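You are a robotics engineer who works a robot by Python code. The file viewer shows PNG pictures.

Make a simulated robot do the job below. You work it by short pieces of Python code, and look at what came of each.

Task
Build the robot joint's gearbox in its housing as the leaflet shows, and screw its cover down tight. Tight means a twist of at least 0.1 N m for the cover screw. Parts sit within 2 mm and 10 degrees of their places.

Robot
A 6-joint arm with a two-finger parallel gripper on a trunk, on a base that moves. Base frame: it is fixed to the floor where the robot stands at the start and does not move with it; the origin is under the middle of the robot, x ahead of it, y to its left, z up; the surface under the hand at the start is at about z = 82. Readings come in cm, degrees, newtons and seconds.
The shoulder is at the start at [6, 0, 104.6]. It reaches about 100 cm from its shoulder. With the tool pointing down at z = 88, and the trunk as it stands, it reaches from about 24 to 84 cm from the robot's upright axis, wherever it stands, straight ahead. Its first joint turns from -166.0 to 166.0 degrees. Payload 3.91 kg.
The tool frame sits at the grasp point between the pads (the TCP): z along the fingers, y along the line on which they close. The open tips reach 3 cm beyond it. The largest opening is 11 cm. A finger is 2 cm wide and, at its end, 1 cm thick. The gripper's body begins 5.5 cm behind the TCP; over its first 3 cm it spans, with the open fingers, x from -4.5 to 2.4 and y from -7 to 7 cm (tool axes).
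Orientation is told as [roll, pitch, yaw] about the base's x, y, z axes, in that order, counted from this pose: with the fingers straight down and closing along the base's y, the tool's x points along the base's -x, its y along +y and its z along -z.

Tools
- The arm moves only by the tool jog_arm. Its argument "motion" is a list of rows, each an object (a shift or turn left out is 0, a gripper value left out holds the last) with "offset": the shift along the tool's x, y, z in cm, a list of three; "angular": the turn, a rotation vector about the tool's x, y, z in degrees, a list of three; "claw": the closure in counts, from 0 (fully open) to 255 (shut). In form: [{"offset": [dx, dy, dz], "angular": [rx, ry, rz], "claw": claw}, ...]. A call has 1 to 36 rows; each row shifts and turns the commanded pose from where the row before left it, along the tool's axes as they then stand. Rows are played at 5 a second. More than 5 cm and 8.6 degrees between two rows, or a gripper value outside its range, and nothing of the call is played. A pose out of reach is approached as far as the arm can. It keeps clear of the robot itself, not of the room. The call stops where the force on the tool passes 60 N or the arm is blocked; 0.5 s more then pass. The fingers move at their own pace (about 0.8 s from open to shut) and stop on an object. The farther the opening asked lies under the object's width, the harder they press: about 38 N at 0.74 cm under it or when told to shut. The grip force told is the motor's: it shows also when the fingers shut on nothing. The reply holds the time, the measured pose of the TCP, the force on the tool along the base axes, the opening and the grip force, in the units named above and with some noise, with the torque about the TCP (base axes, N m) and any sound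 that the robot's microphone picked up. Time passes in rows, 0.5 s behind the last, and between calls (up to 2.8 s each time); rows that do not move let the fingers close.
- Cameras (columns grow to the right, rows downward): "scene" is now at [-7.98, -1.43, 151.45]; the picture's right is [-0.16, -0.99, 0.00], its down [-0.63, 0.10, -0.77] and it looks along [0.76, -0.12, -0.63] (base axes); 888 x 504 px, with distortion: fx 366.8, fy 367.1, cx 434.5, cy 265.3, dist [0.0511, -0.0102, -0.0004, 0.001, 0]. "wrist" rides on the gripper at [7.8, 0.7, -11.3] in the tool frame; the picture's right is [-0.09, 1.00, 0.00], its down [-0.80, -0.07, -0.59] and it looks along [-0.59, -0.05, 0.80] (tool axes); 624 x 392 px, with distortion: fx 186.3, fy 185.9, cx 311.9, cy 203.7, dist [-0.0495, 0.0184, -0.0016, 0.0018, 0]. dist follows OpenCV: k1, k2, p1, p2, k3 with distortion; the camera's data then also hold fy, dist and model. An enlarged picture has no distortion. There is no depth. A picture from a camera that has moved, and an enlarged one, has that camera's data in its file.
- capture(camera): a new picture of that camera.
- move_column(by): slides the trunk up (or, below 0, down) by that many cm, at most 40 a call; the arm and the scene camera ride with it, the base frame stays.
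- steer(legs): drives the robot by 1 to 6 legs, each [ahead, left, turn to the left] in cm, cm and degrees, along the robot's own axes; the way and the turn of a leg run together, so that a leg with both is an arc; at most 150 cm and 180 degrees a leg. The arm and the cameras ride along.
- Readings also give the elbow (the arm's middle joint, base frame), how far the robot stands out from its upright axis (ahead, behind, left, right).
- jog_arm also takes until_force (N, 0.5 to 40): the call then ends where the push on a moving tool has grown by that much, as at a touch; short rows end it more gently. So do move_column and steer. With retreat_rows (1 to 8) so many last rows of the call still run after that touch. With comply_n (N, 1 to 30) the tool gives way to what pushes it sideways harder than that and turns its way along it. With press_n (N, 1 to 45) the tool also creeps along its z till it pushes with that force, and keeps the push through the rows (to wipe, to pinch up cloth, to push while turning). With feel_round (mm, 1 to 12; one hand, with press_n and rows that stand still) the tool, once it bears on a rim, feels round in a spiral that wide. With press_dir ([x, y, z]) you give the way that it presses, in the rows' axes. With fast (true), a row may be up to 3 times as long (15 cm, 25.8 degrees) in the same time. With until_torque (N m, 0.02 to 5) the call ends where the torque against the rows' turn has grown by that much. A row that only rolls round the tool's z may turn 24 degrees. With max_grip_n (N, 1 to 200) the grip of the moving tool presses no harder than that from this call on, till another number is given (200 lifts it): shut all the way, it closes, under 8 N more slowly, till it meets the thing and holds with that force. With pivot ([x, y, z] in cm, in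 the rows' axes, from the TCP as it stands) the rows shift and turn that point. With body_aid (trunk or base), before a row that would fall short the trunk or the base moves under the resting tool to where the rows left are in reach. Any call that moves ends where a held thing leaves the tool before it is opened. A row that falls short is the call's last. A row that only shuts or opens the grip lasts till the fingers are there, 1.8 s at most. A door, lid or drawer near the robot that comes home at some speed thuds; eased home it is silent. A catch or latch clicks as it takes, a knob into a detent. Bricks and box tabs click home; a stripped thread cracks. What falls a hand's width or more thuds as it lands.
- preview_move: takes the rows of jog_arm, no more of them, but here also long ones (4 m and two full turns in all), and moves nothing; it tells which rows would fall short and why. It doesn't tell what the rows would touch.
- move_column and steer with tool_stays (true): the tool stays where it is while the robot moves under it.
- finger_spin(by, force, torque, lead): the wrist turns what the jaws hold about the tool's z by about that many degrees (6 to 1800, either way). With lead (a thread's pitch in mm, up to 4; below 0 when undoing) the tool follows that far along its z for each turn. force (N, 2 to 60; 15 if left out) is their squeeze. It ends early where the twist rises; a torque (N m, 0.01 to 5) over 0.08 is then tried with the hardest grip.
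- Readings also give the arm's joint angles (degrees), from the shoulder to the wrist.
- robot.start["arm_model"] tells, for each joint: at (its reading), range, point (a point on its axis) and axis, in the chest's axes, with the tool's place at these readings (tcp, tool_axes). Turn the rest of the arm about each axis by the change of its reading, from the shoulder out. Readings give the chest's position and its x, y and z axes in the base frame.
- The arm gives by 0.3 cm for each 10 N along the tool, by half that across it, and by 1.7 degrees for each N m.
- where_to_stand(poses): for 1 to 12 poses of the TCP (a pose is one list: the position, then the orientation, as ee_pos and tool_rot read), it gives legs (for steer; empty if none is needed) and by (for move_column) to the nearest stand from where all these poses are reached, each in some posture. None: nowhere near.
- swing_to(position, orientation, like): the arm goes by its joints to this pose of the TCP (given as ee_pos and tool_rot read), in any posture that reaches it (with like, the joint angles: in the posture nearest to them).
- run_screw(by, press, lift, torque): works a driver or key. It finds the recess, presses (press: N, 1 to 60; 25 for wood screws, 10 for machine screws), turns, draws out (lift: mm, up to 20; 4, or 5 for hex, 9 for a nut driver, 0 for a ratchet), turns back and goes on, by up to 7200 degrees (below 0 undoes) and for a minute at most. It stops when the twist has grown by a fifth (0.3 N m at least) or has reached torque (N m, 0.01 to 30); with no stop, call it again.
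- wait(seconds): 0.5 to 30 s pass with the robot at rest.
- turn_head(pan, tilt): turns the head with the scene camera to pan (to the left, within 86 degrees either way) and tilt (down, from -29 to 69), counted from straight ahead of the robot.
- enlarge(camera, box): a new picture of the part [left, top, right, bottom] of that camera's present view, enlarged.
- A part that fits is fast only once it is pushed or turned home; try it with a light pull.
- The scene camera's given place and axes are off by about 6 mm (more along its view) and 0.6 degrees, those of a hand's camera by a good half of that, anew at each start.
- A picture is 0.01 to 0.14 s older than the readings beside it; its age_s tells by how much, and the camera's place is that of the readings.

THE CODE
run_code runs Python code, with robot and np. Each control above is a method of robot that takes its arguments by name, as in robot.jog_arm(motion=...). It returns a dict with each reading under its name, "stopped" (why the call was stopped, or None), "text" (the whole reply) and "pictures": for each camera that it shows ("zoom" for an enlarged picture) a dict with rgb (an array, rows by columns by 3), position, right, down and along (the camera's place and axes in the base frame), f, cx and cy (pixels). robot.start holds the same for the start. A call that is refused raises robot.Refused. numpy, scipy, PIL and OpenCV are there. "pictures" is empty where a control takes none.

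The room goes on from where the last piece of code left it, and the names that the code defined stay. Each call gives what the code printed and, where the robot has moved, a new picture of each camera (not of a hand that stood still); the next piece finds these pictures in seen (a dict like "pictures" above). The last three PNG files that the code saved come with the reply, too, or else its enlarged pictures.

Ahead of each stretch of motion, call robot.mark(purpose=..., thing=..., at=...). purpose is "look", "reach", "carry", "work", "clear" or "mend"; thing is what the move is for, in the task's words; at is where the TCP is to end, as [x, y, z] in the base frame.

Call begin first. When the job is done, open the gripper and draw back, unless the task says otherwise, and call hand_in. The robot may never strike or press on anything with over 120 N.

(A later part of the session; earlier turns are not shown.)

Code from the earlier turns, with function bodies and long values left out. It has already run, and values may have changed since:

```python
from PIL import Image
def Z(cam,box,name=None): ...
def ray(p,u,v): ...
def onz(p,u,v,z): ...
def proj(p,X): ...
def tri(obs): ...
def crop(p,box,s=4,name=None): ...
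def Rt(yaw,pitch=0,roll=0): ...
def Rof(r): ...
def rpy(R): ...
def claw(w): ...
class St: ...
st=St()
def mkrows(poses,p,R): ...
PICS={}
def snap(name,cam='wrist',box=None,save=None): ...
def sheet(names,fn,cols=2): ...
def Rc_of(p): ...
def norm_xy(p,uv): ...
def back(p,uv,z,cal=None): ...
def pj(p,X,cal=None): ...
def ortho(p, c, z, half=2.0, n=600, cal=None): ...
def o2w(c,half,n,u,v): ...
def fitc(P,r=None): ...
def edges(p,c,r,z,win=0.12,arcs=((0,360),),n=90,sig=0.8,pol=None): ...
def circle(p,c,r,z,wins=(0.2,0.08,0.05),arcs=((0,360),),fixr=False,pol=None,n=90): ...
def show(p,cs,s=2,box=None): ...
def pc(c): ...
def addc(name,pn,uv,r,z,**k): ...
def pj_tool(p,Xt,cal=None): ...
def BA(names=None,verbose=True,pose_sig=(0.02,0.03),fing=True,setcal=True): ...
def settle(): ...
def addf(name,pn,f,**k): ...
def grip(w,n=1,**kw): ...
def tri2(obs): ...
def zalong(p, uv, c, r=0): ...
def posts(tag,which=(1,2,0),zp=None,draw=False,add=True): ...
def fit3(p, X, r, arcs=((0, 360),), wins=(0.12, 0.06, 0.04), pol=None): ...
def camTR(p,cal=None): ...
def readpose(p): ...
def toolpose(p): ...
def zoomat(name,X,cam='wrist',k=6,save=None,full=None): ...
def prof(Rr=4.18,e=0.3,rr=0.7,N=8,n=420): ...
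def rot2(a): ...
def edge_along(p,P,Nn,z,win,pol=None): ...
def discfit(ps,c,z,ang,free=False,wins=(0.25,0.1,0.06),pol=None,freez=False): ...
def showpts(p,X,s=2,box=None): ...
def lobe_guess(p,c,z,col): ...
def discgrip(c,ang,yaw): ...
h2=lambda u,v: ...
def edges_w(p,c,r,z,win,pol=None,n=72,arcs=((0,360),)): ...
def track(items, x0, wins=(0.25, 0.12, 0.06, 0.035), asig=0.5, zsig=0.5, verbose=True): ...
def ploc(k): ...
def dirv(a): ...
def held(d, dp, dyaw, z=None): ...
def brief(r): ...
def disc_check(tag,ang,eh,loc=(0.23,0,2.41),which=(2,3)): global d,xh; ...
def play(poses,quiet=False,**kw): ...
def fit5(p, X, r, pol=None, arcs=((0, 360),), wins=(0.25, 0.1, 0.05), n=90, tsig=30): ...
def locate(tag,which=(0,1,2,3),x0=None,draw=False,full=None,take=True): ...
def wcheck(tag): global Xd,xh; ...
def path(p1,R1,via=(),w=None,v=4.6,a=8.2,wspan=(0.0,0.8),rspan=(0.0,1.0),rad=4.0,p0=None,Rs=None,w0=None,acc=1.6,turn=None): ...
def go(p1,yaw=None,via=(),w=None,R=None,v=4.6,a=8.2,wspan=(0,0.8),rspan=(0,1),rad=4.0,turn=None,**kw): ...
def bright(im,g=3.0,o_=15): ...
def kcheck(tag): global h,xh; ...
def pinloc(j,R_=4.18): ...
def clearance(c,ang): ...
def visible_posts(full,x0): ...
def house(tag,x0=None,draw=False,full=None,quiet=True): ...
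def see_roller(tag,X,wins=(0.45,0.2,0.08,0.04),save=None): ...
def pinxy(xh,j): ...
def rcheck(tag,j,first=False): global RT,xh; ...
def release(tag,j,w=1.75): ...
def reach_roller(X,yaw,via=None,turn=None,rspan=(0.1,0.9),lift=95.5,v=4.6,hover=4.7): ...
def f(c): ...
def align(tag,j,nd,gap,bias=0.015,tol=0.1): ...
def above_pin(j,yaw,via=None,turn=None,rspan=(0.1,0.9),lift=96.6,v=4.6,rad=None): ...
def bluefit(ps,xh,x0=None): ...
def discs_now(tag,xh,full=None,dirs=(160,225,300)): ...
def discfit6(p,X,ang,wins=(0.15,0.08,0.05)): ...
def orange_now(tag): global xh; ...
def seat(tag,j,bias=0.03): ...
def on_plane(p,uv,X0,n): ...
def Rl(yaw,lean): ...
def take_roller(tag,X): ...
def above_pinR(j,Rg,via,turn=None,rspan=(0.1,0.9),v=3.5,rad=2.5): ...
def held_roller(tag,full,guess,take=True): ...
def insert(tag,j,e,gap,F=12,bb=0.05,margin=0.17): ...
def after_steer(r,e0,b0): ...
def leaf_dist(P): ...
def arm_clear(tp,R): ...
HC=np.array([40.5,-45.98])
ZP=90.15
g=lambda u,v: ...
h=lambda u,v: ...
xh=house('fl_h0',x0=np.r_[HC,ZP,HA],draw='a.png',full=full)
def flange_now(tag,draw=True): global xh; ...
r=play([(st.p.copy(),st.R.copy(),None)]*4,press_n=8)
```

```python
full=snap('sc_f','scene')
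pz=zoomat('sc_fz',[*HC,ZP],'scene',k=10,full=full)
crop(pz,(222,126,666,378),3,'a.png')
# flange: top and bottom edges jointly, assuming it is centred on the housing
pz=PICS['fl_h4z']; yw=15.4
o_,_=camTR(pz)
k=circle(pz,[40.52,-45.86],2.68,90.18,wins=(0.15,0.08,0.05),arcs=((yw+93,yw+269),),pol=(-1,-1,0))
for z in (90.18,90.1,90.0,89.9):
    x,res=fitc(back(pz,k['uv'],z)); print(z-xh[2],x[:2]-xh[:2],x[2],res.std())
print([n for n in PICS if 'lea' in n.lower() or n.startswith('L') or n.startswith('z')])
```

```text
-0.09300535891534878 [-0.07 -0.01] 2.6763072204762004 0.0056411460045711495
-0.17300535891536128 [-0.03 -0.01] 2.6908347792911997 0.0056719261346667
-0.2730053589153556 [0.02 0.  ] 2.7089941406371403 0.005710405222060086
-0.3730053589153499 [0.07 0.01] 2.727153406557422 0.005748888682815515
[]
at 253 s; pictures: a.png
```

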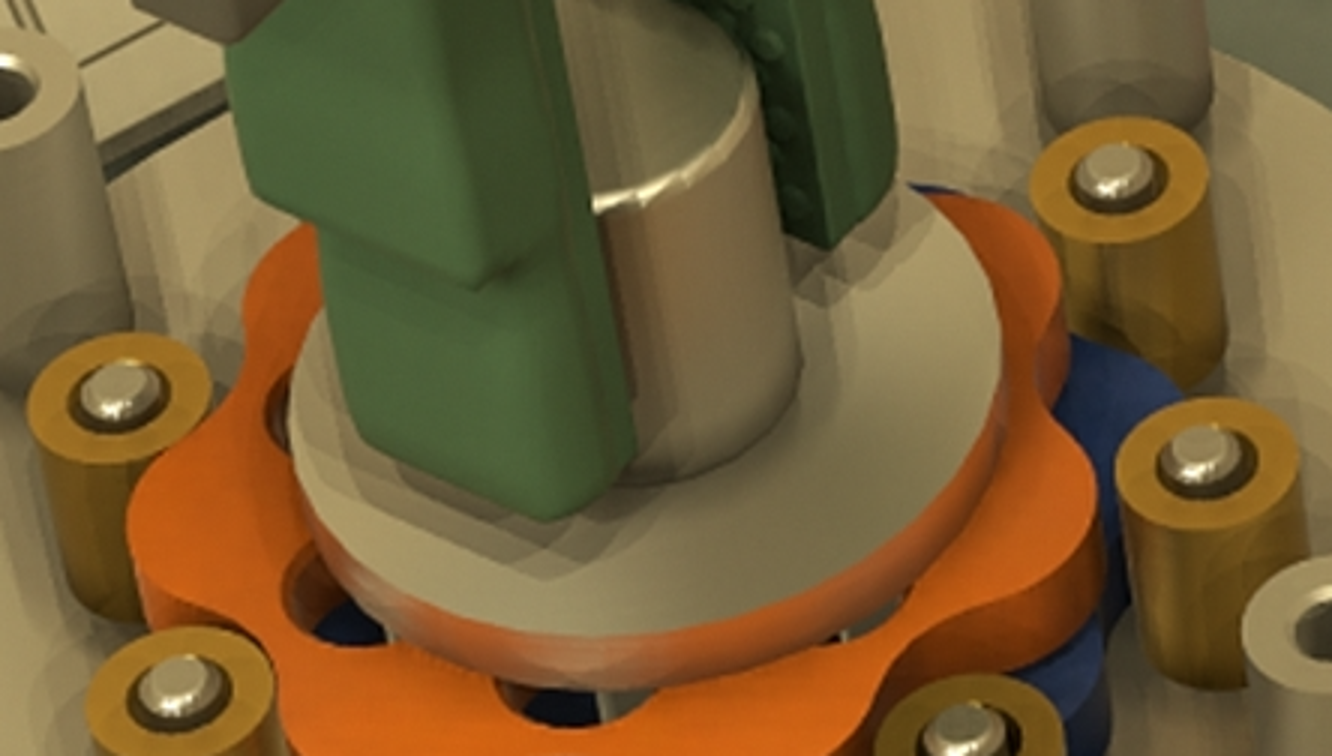

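```python
print(list(PICS)[:120])
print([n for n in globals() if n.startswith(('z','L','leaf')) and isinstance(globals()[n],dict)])
```

```text
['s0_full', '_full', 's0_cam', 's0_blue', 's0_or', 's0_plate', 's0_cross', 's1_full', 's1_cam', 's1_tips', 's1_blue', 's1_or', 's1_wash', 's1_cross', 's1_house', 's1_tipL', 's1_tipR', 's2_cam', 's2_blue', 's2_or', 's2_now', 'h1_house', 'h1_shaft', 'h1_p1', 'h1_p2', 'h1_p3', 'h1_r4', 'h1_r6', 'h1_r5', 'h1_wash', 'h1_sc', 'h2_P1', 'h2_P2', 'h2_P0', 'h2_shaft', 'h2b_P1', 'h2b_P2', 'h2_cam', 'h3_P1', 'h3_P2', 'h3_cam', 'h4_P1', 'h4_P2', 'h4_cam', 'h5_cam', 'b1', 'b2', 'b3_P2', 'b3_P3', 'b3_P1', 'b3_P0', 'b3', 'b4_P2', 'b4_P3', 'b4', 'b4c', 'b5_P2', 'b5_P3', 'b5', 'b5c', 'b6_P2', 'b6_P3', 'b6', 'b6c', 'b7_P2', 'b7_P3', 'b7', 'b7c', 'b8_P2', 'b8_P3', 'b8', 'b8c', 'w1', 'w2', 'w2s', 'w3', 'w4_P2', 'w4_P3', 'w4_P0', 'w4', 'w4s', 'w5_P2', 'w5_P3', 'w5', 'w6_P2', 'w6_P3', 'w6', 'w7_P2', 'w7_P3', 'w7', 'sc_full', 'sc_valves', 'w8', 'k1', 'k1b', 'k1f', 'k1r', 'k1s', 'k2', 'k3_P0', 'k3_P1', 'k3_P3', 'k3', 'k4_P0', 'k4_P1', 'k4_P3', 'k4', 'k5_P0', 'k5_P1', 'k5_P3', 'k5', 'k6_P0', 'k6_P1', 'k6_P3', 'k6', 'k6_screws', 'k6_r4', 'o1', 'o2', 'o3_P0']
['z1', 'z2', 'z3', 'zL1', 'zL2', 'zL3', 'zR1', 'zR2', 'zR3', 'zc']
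at 253 s; pictures: none, as the robot has not moved
```

```python
sheet([Image.fromarray(globals()[n]['rgb']) for n in ['z1','z2','z3','zc']],'a.png',2)
sheet([Image.fromarray(globals()[n]['rgb']) for n in ['zR1','zR2','zR3']]+['rg0s'],'b.png',2)
full=snap('sc_f2','scene',save='c.png')
```

```text
at 253 s; pictures: a.png, b.png, c.png
```

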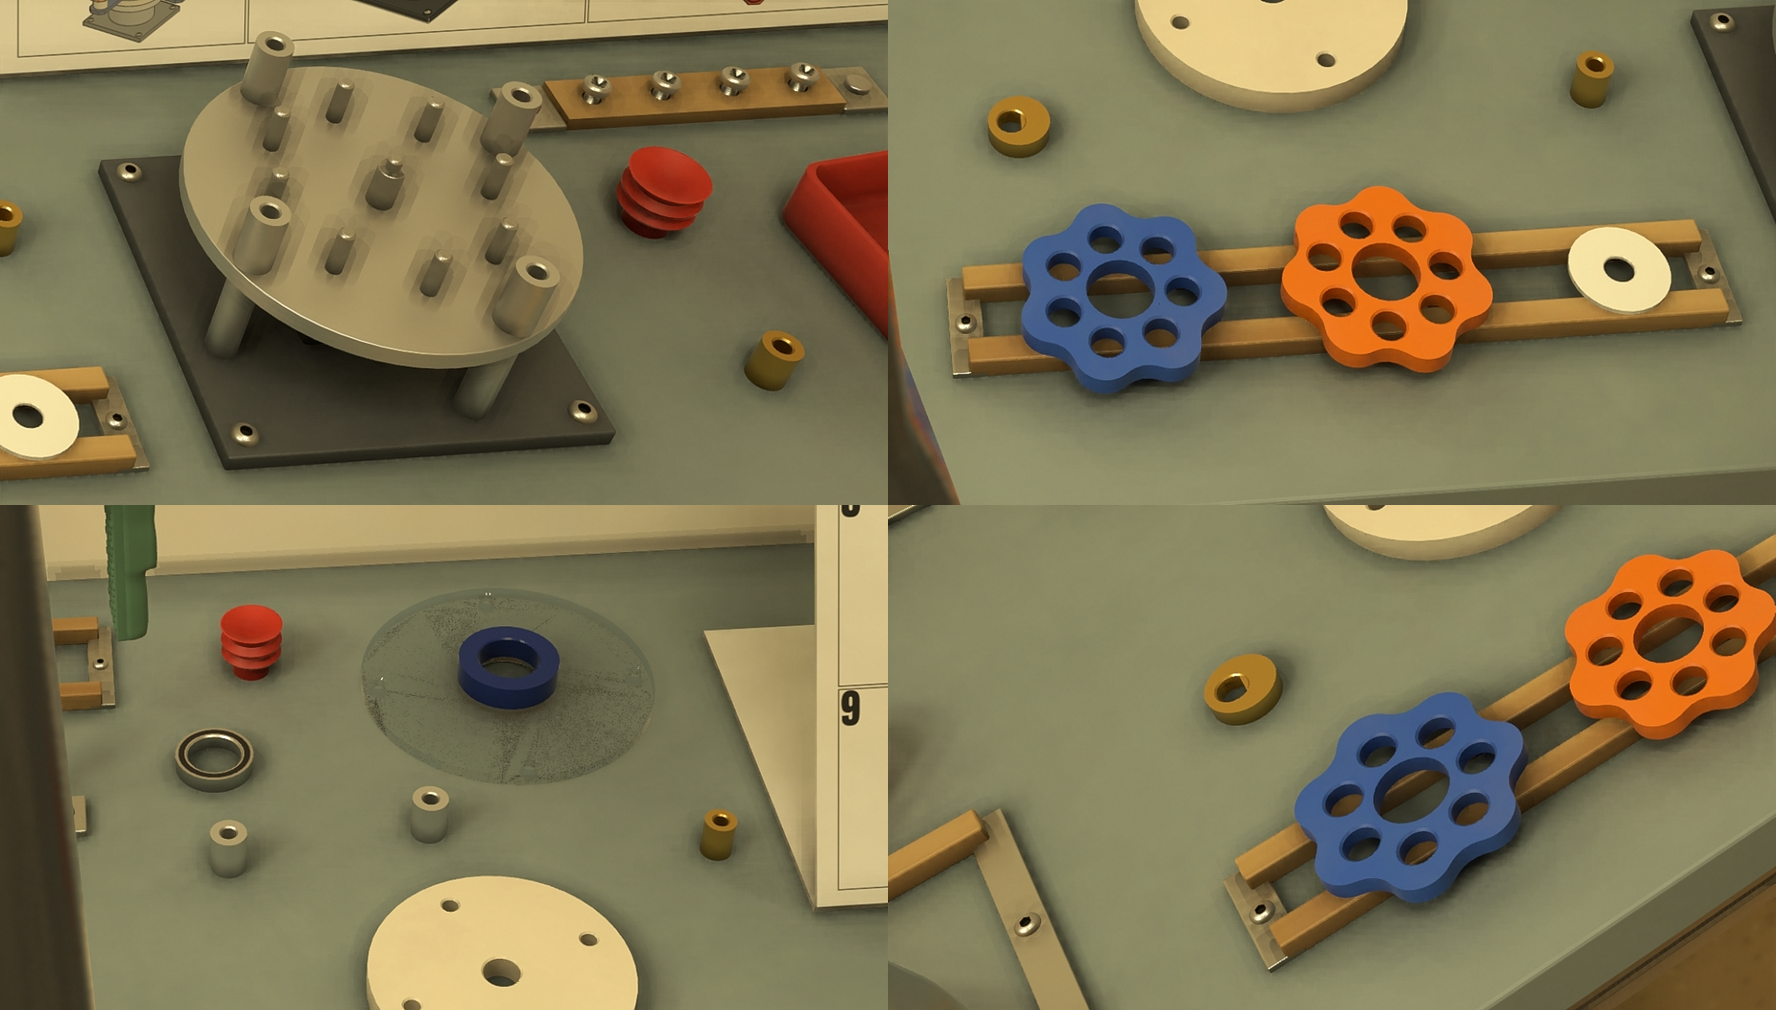

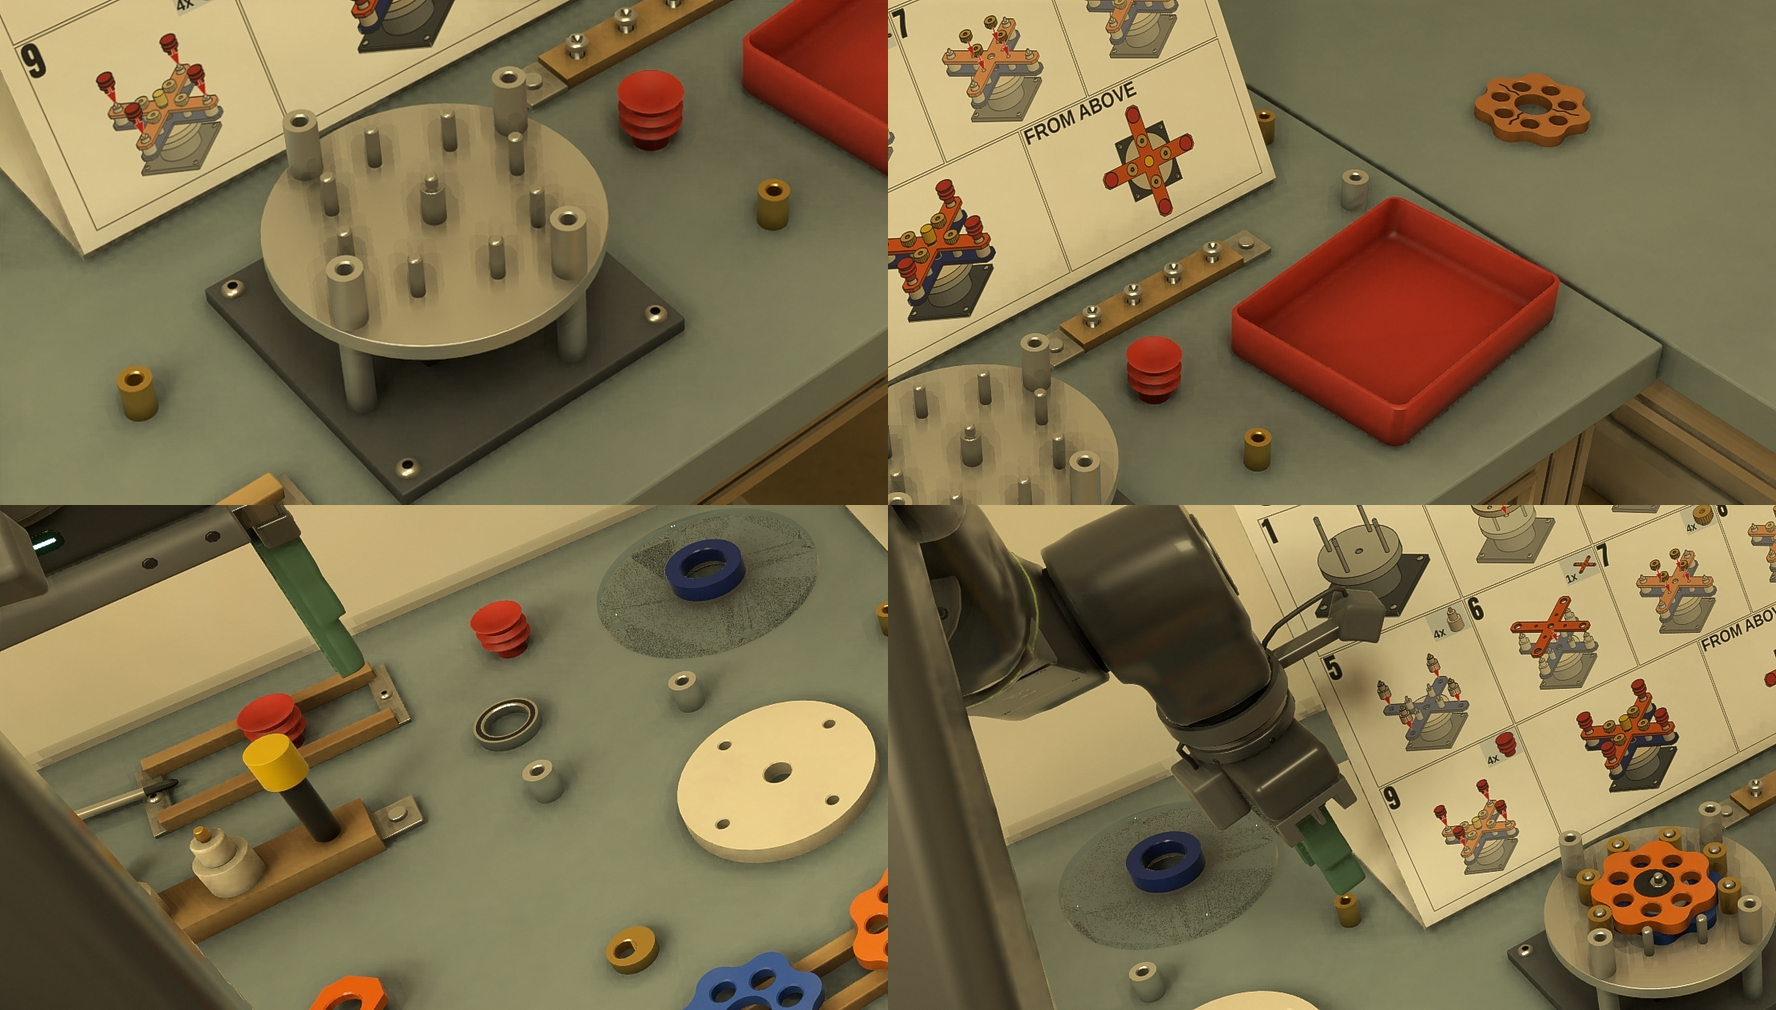

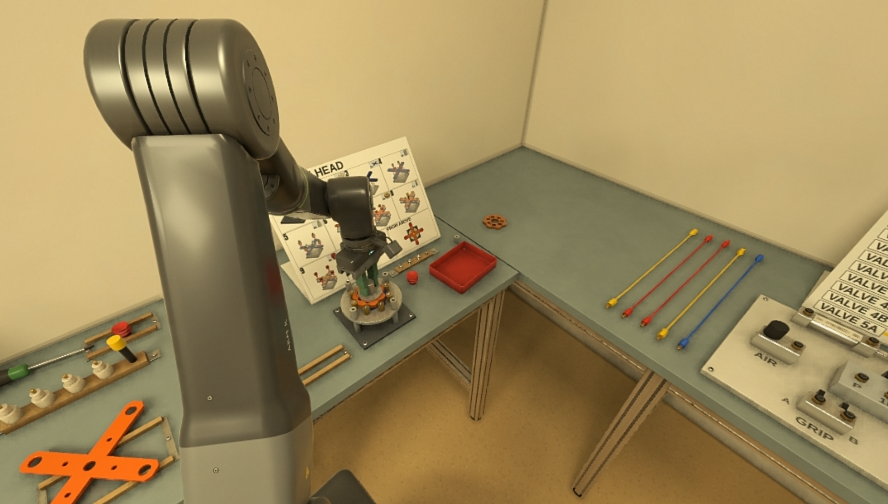

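```python
sheet([Image.fromarray(globals()[n]['rgb']) for n in ['zL1','zL2','zL3']],'a.png',2)
full=PICS['sc_f2']
zb=zoomat('sc_bear',[67.2,-13.5,82.5],'scene',k=8,full=full)
zs=zoomat('sc_screws',[48,-65,83],'scene',k=10,full=full)
zd=zoomat('sc_drv',[80,8,83],'scene',k=5,full=full)
sheet(['sc_bear','sc_screws','sc_drv','rh7_screws'],'b.png',2)
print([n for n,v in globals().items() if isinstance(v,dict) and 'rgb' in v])
```

```text
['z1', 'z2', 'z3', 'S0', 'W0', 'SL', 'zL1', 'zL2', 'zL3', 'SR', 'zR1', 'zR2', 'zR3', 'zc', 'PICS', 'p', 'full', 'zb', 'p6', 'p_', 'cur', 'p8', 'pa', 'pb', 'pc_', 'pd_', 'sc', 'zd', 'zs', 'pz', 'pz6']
at 253 s; pictures: a.png, b.png
```

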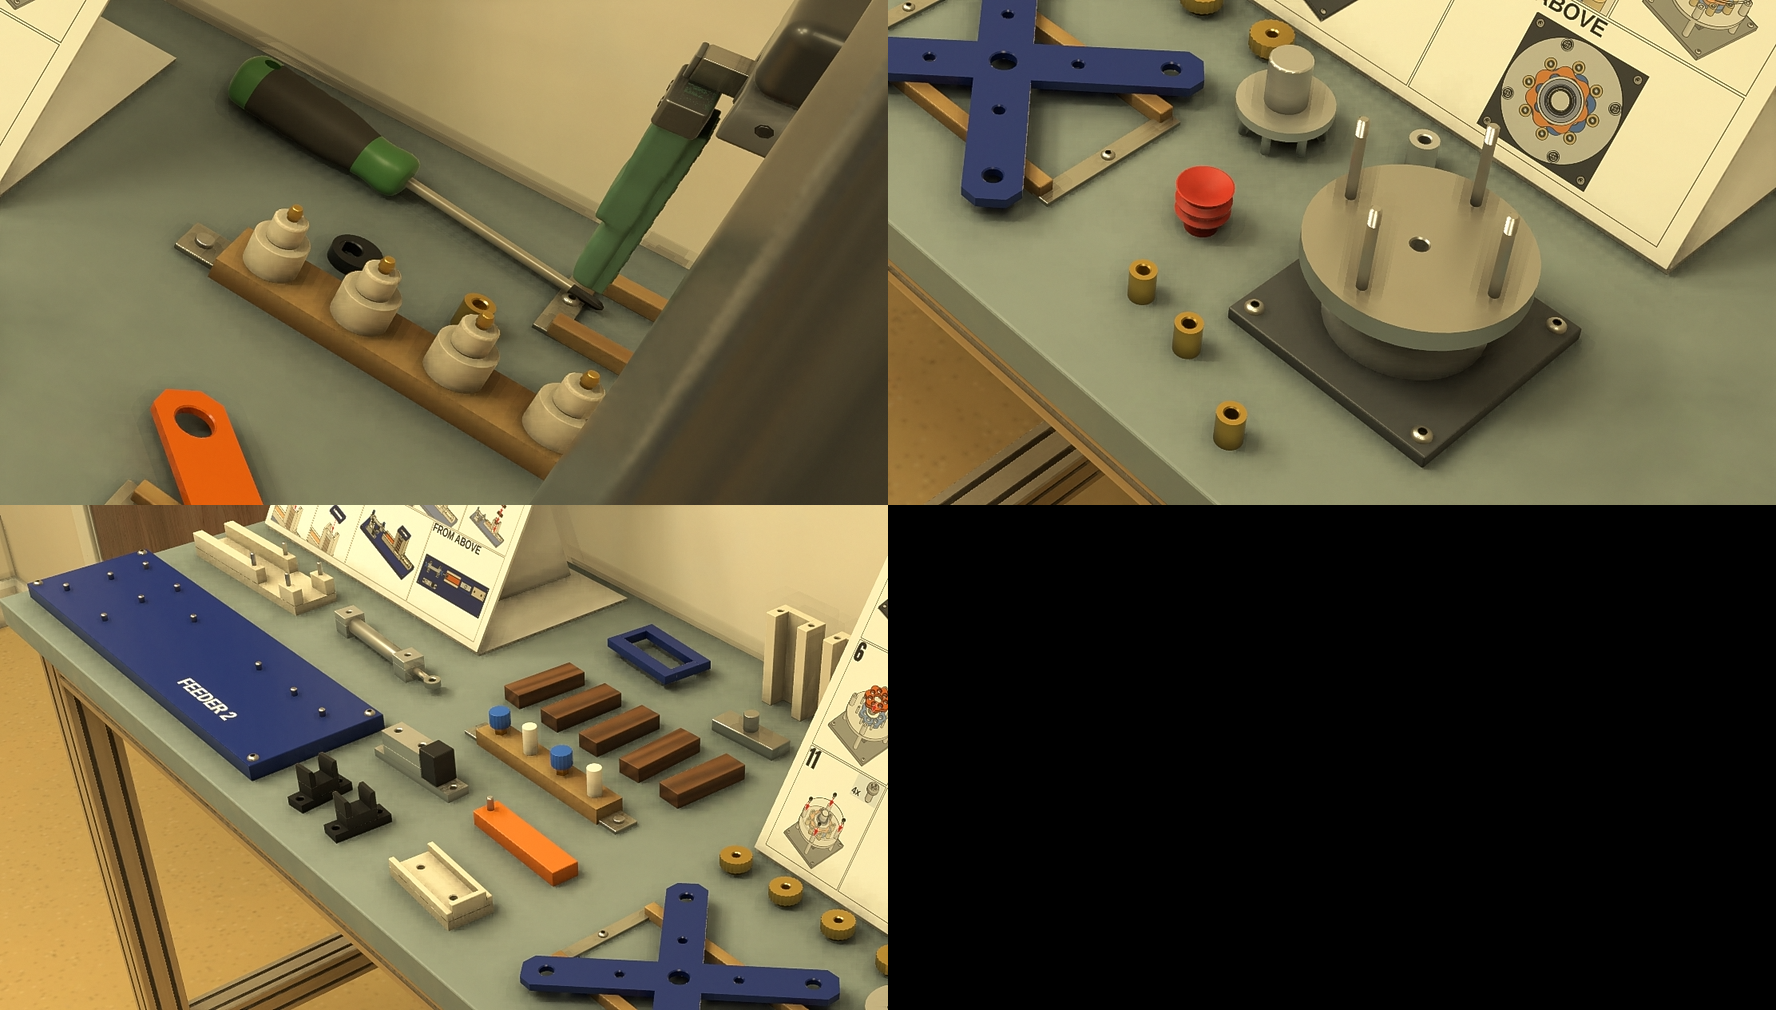

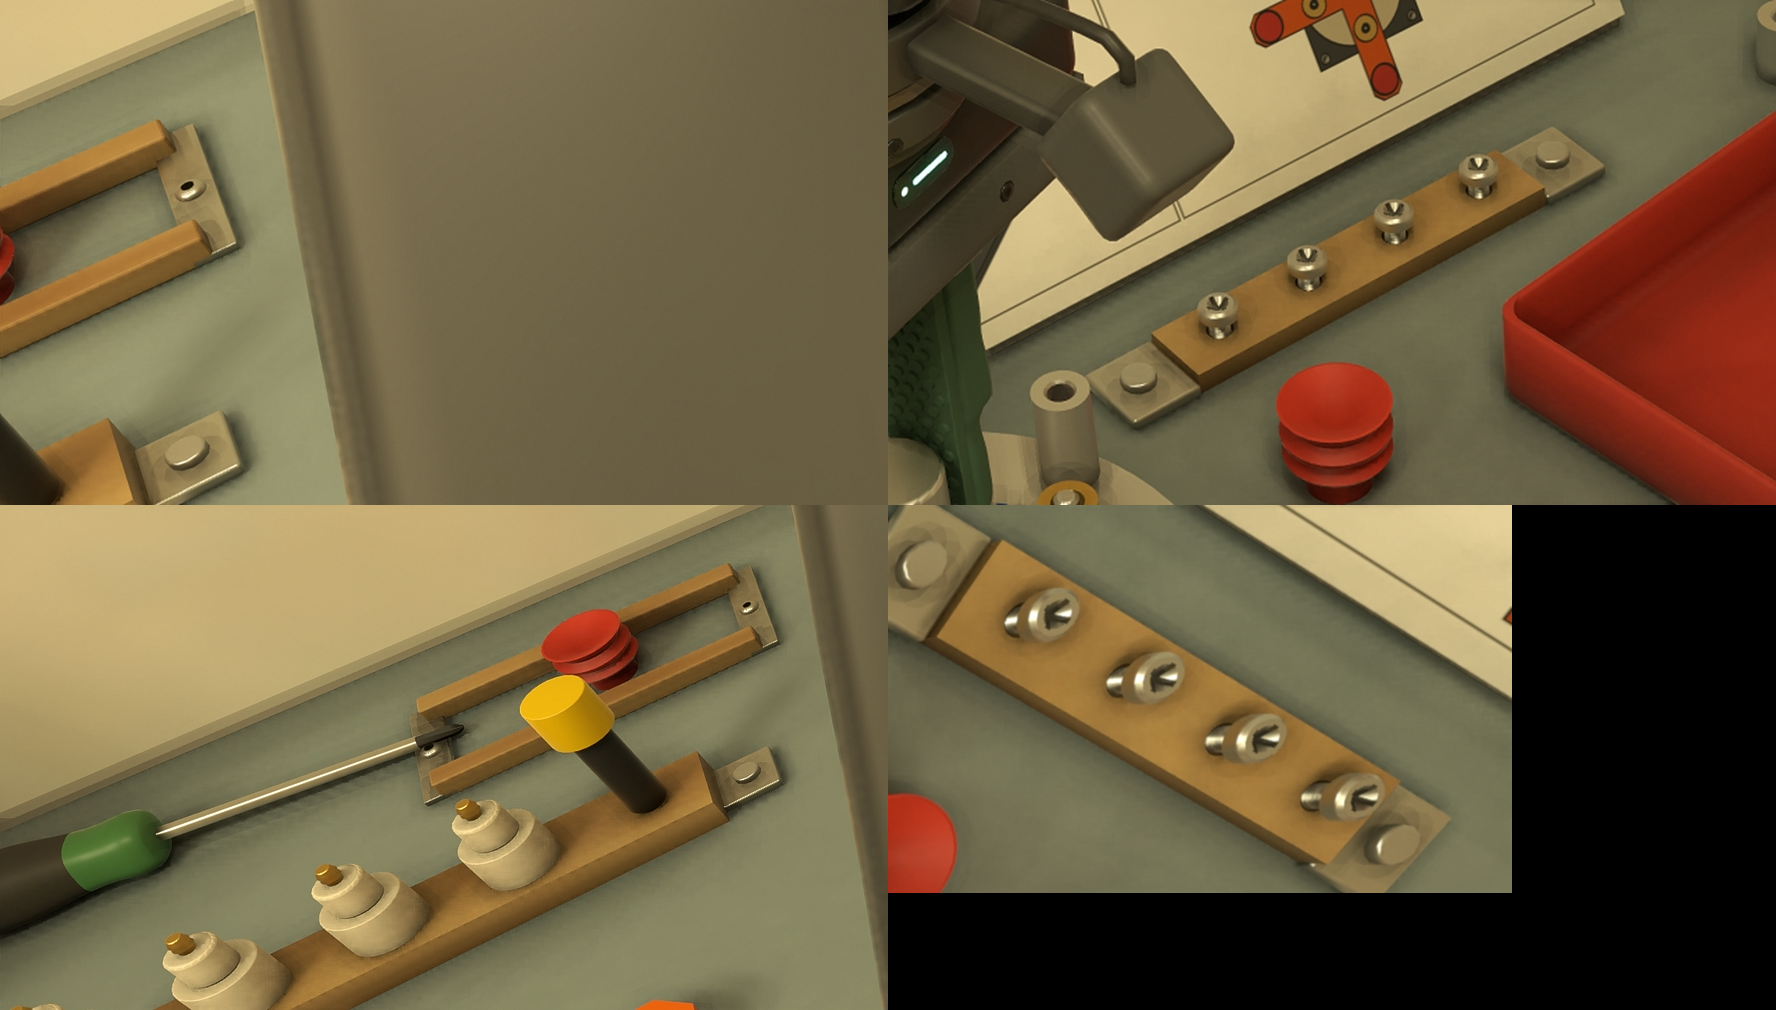

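```python
robot.mark(purpose='clear',thing='output flange',at=[40.56,-45.84,98.5])
r=play([(st.p+[0,0,0.1],st.R.copy(),3.4),(st.p+[0,0,0.12],st.R.copy(),3.4),(st.p+[0,0,0.15],st.R.copy(),3.4)],max_grip_n=200)
robot.mark(purpose='reach',thing='ball bearing',at=[67.2,-13.5,85.2])
r=go([66.6,-13.7,91.5],yaw=5,via=[[40.56,-45.84,101.0],[50,-28,100.5],[64,-15.5,97]],w=5.2,wspan=(0.15,0.8),rspan=(0.15,0.9),rad=3.5)
full=snap('be0')
pz=zoomat('be0z',[67.2,-13.5,82.7],k=4,full=full,save='a.png')
pc1=zoomat('be0c',[71,-28.4,82.5],k=3,full=full,save='b.png')
```

```text
t 254.2 pos [40.69, -45.82, 93.73] rot [-0.1, 0.0, 15.6] F [0.8, -0.1, 0.1] T [0.0, -0.02, -0.01] w 3.41 g 0.0 stop 
    cmd [ 40.56 -45.84  94.03] [ 0.   0.  15.4] err [ 0.13  0.02 -0.3 ]
t 258.3 pos [66.63, -13.68, 91.1] rot [-0.2, 0.1, 4.8] F [-0.2, -0.4, 0.6] T [0.0, -0.01, 0.02] w 5.22 g 0.0 stop 
    cmd [ 66.6 -13.7  91.5] [0. 0. 5.] err [ 0.03  0.02 -0.4 ]
at 258 s; pictures: scene, wrist, a.png, b.png
```

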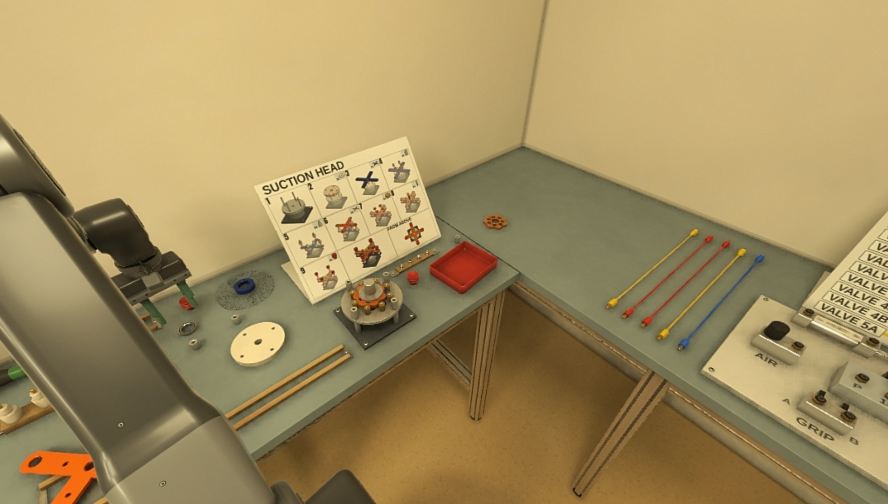

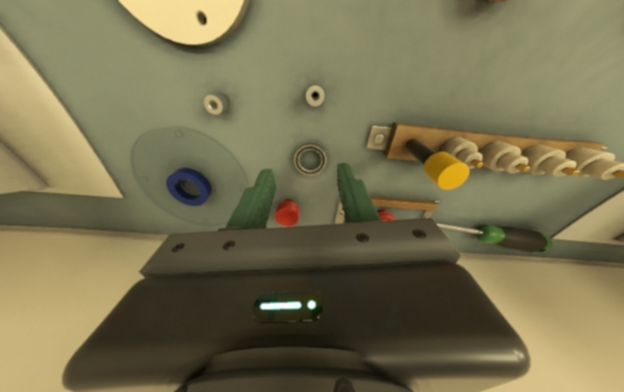

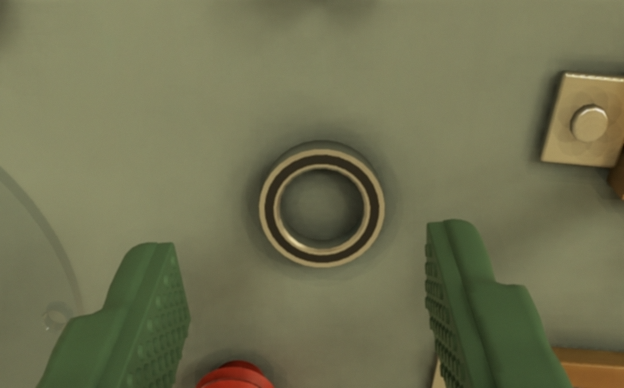

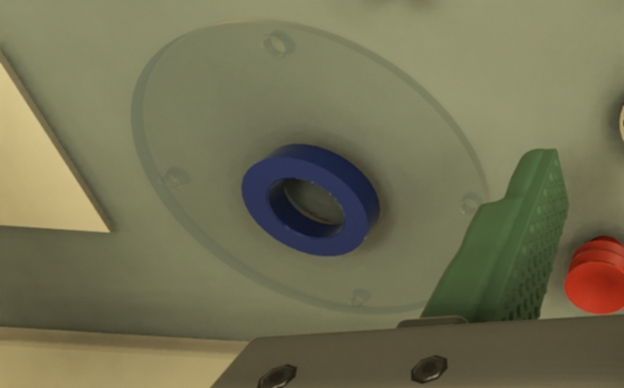

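```python
full=PICS['be0']
pz=zoomat('be0z6',back(PICS['be0z'],[322,208],83.0)[0],k=6,full=full)
c0=back(PICS['be0z'],[322,208],83.0)[0]; print(c0)
ko=circle(pz,c0,1.82,83.0,wins=(0.15,0.08,0.05),pol=(-1,-1,0)); print(ko['c'],ko['r'],ko['inl'])
k1=circle(pz,ko['c'],1.65,83.0,wins=(0.1,0.05),pol=(1,1,1)); print(k1['c'],k1['r'],k1['inl'])
k2=circle(pz,ko['c'],1.4,83.0,wins=(0.1,0.05),pol=(-1,-1,-1)); print(k2['c'],k2['r'],k2['inl'])
k3=circle(pz,ko['c'],1.24,83.0,wins=(0.1,0.05),pol=(1,1,1)); print(k3['c'],k3['r'],k3['inl'])
show(pz,[k1,k2,(*ko['c'],82.3,ko['r']),(*ko['c'],82.3,1.22)],3,(162,50,462,340)).save('a.png')
sfull=snap('sc_b','scene')
zb=zoomat('sc_bear',[67.2,-13.5,82.5],'scene',k=12,full=sfull,save='b.png')
zc_=zoomat('sc_cov',[71,-28.4,82.5],'scene',k=10,full=sfull,save='c.png')
print(zb['rgb'].shape)
```

```text
[ 67.46 -13.3   83.  ]
[ 67.56 -13.31] 1.7980149278741473 1.0
[ 67.56 -13.31] 1.6479200369709939 1.0
[ 67.56 -13.31] 1.3823198570754531 1.0
[ 67.52 -13.31] 1.2261209326038556 0.8666666666666667
(505, 888, 3)
at 258 s; pictures: a.png, b.png, c.png
```

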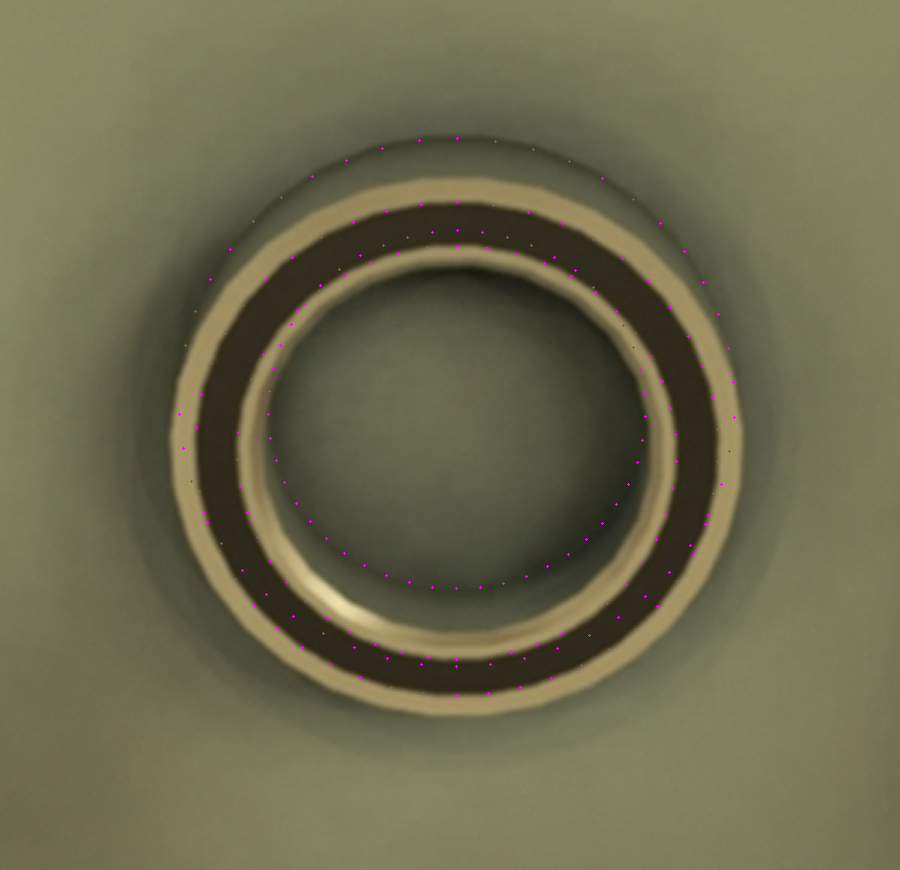

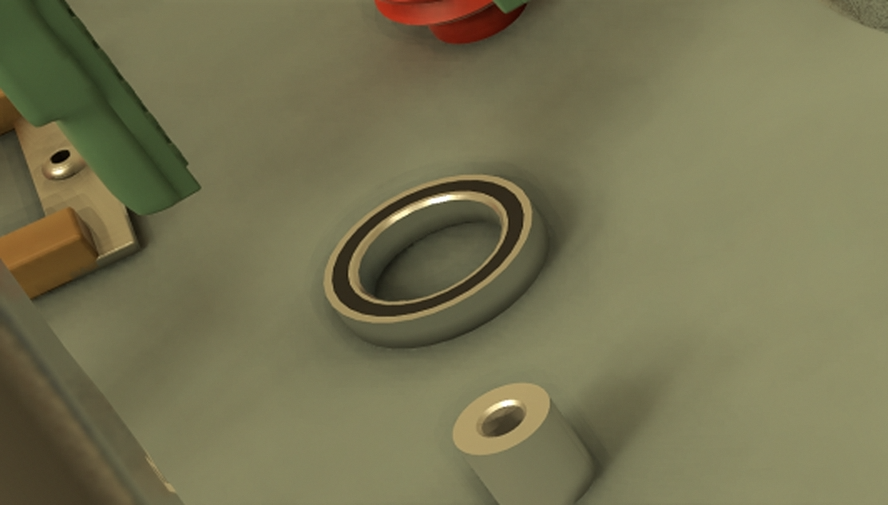

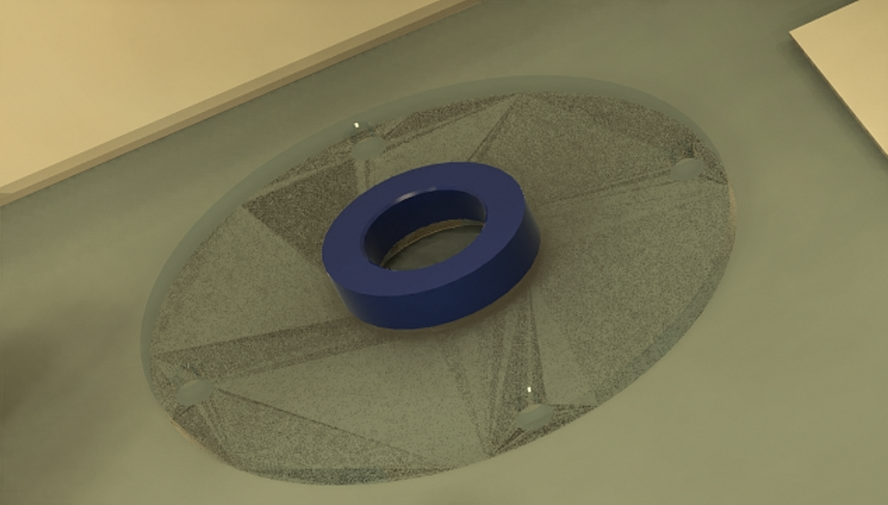

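```python
KB0=k1
r=go([67.56,-13.31,86.2],via=[[67.56,-13.31,89.0]],v=2.0,rad=2.0,w=4.8,until_force=5)
full=snap('be1'); pz=zoomat('be1z',[67.56,-13.31,83.0],k=5,full=full)
k=circle(pz,[67.56,-13.31],1.648,83.0,wins=(0.2,0.1,0.05),pol=(1,1,1)); print(k['c'],k['r'],k['inl'])
for z in (82.7,82.85,83.0,83.15,83.3):
    a,_=fitc(back(KB0['p'],KB0['uv'],z)); b,_=fitc(back(pz,k['uv'],z)); print(z,a,b,round(a[2]-b[2],4))
show(pz,[k],2).save('a.png')
```

```text
t 261.1 pos [67.49, -13.31, 85.85] rot [-0.1, -0.1, 5.0] F [0.4, 0.3, -0.4] T [0.02, 0.01, 0.0] w 4.82 g 0.0 stop 
    cmd [ 67.56 -13.31  86.2 ] [0. 0. 5.] err [-0.07  0.   -0.35]
[ 67.56 -13.34] 1.6498250023497942 1.0
82.7 [ 67.69 -13.31   1.67] [ 67.72 -13.35   1.68] -0.0114
82.85 [ 67.63 -13.31   1.66] [ 67.64 -13.34   1.67] -0.0066
83.0 [ 67.56 -13.31   1.65] [ 67.56 -13.34   1.65] -0.0019
83.15 [ 67.5  -13.31   1.64] [ 67.48 -13.33   1.63] 0.0028
83.3 [ 67.43 -13.31   1.62] [ 67.4  -13.33   1.62] 0.0076
at 261 s; pictures: scene, wrist, a.png
```

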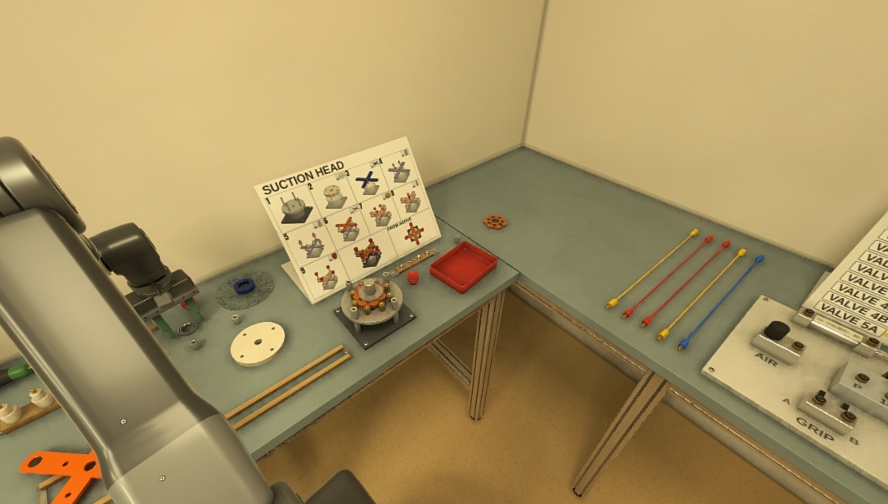

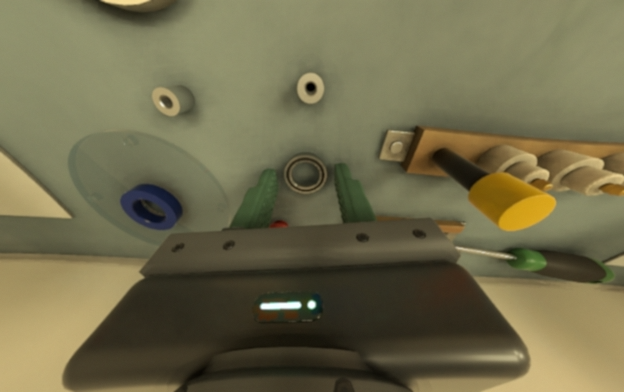

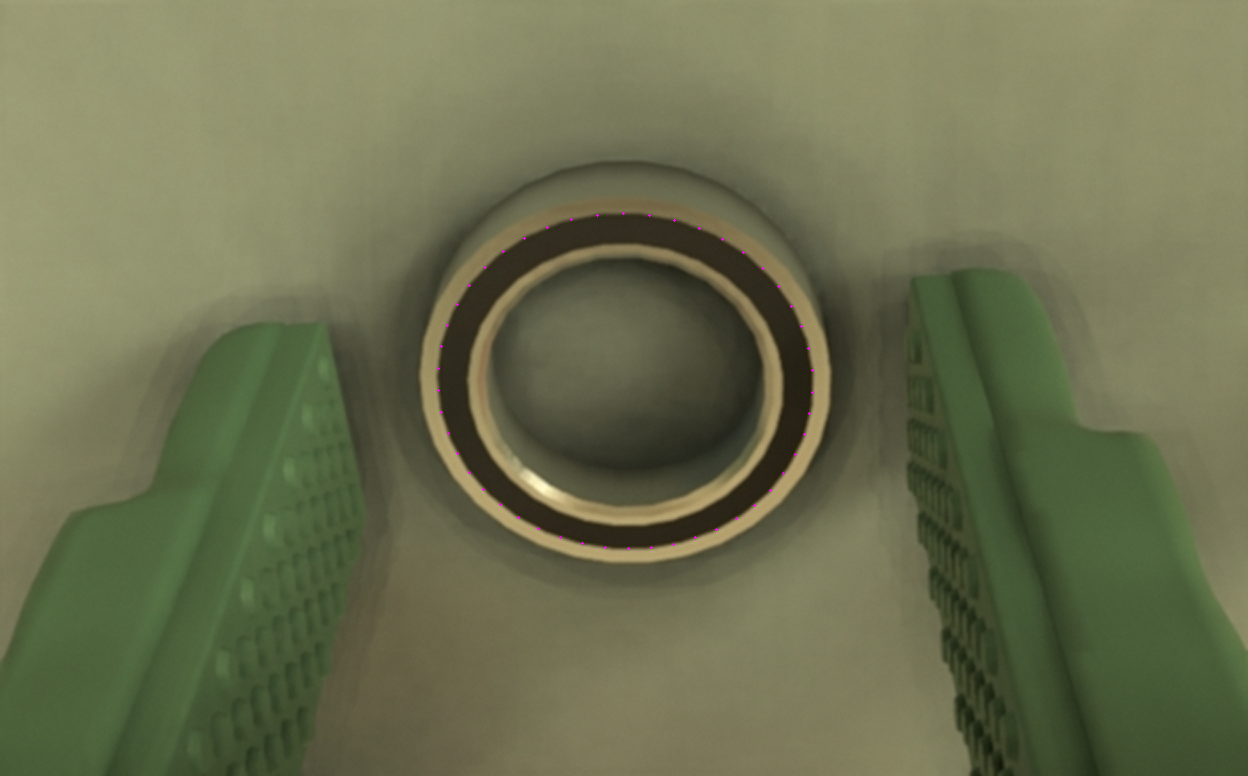

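```python
zoomat('be1c',[71,-28.4,82.5],k=3,full=full)
r=go([67.56,-13.33,85.45],v=0.4,until_force=4)
if not r['stopped']:
    r=grip(0.0,max_grip_n=25)
full=snap('be2'); pz=zoomat('be2z',[67.56,-13.31,83.0],k=5,full=full)
y,P=fit5(pz,[67.56,-13.33,83.0],1.65,pol=(1,1,1),wins=(0.15,0.08,0.05))
showpts(pz,P,2).save('a.png')
```

```text
t 261.9 pos [67.57, -13.44, 85.03] rot [-0.1, -0.1, 5.0] F [-0.3, 0.1, 0.0] T [0.01, -0.01, 0.02] w 4.82 g 0.0 stop 
    cmd [ 67.56 -13.33  85.45] [0. 0. 5.] err [ 0.01 -0.11 -0.42]
t 263.6 pos [67.59, -13.42, 85.03] rot [-0.2, 0.2, 4.8] F [0.7, -0.8, 0.3] T [0.05, -0.03, 0.02] w 3.45 g 22.4 stop 
    mean force: [0.02, -0.22, -0.02]
    cmd [ 67.56 -13.33  85.45] [0. 0. 5.] err [ 0.03 -0.09 -0.42]
fit5 [67.523, -13.357, 83.115, 0.236, 0.017] inl 1.00 in tool [ 0.04 -0.02  2.34] normal in tool [ 0. -0. -1.]
at 264 s; pictures: scene, wrist, a.png
```

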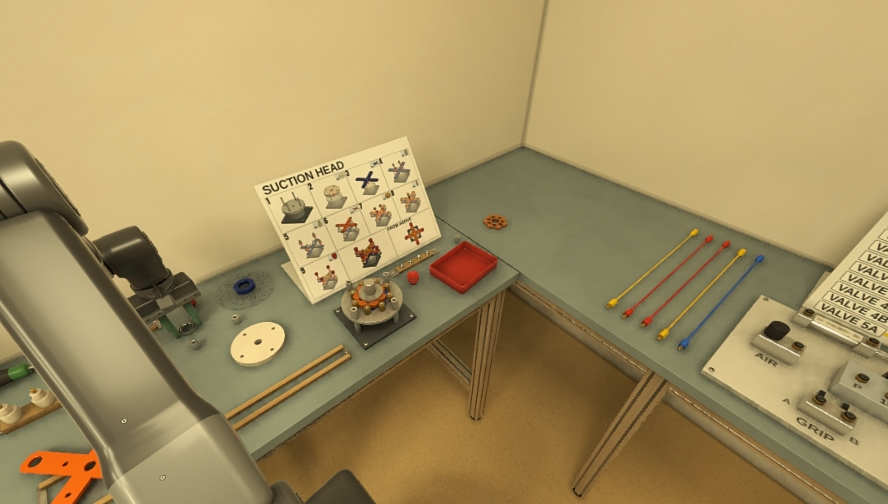

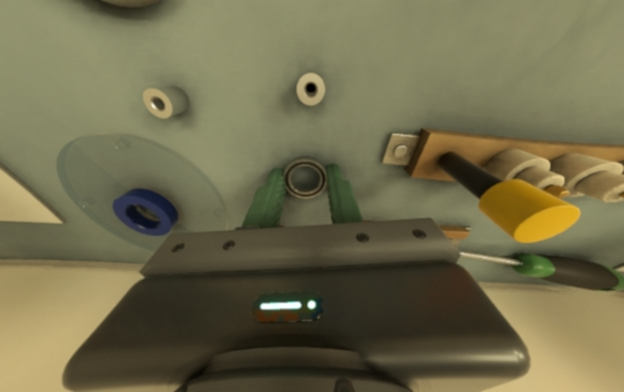

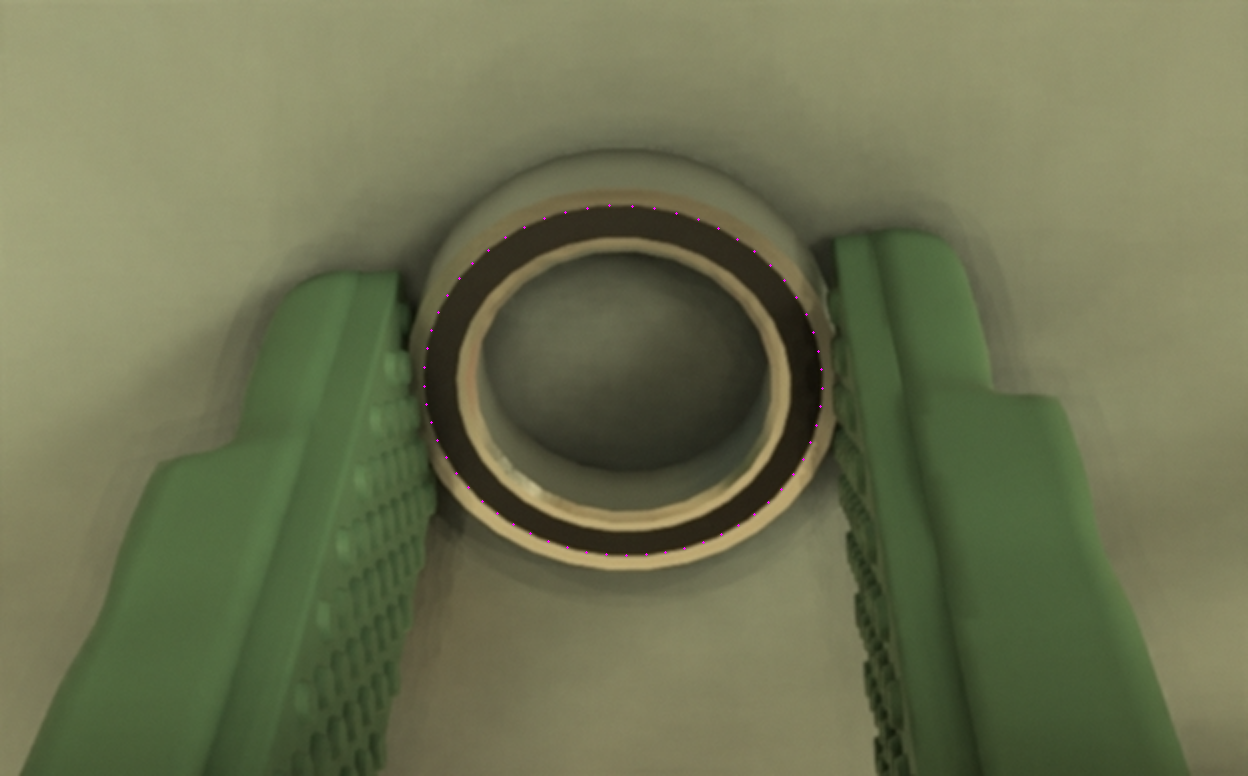

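```python
BEt=st.R.T@(y[:3]-st.p)
robot.mark(purpose='carry',thing='ball bearing',at=[40.55,-45.95,93.0])
r=go([40.6,-45.93,96.6],yaw=17.4,via=[[67.56,-13.33,93.0],[50,-28,101],[40.6,-45.93,100.5]],rad=4.0,rspan=(0.15,0.85))
def bear_now(tag):
    global xh
    full=snap(tag); xh=house(tag,x0=xh,full=full)
    bc=st.p+st.R@BEt; pz=zoomat(tag+'z',bc,k=5,full=full)
    y,P=fit5(pz,bc,1.65,pol=(1,1,1),wins=(0.15,0.08,0.05))
    print('housing minus bearing',xh[:2]-y[:2],'bearing bottom over flange top',y[2]-0.72-(xh[2]-0.24))
    showpts(pz,np.r_[P,[[xh[0]+1.12*np.cos(a),xh[1]+1.12*np.sin(a),xh[2]+2.76] for a in np.linspace(0,6.28,40)]],2).save('b.png')
    return y
xh=np.r_[40.58,-45.95,90.22,17.42]
y=bear_now('be3')
```

```text
t 267.4 pos [40.78, -46.34, 96.32] rot [-0.2, -0.1, 17.4] F [-0.2, 0.1, -0.4] T [-0.01, -0.01, 0.0] w 3.45 g 22.1 stop 
    cmd [ 40.6  -45.93  96.6 ] [ 0.   0.  17.4] err [ 0.18 -0.41 -0.28]
(1, 2, 3) fit [40.452, -45.522, 90.585, 17.475] inl [1.0, 0.89, 0.78, 0.92, 1.0, 0.99]
fit5 [40.575, -45.963, 94.26, 0.178, -0.057] inl 1.00 in tool [ 0.03 -0.02  2.34] normal in tool [ 0. -0. -1.]
housing minus bearing [-0.12  0.44] bearing bottom over flange top 3.194901589348433
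at 267 s; pictures: scene, wrist, b.png
```

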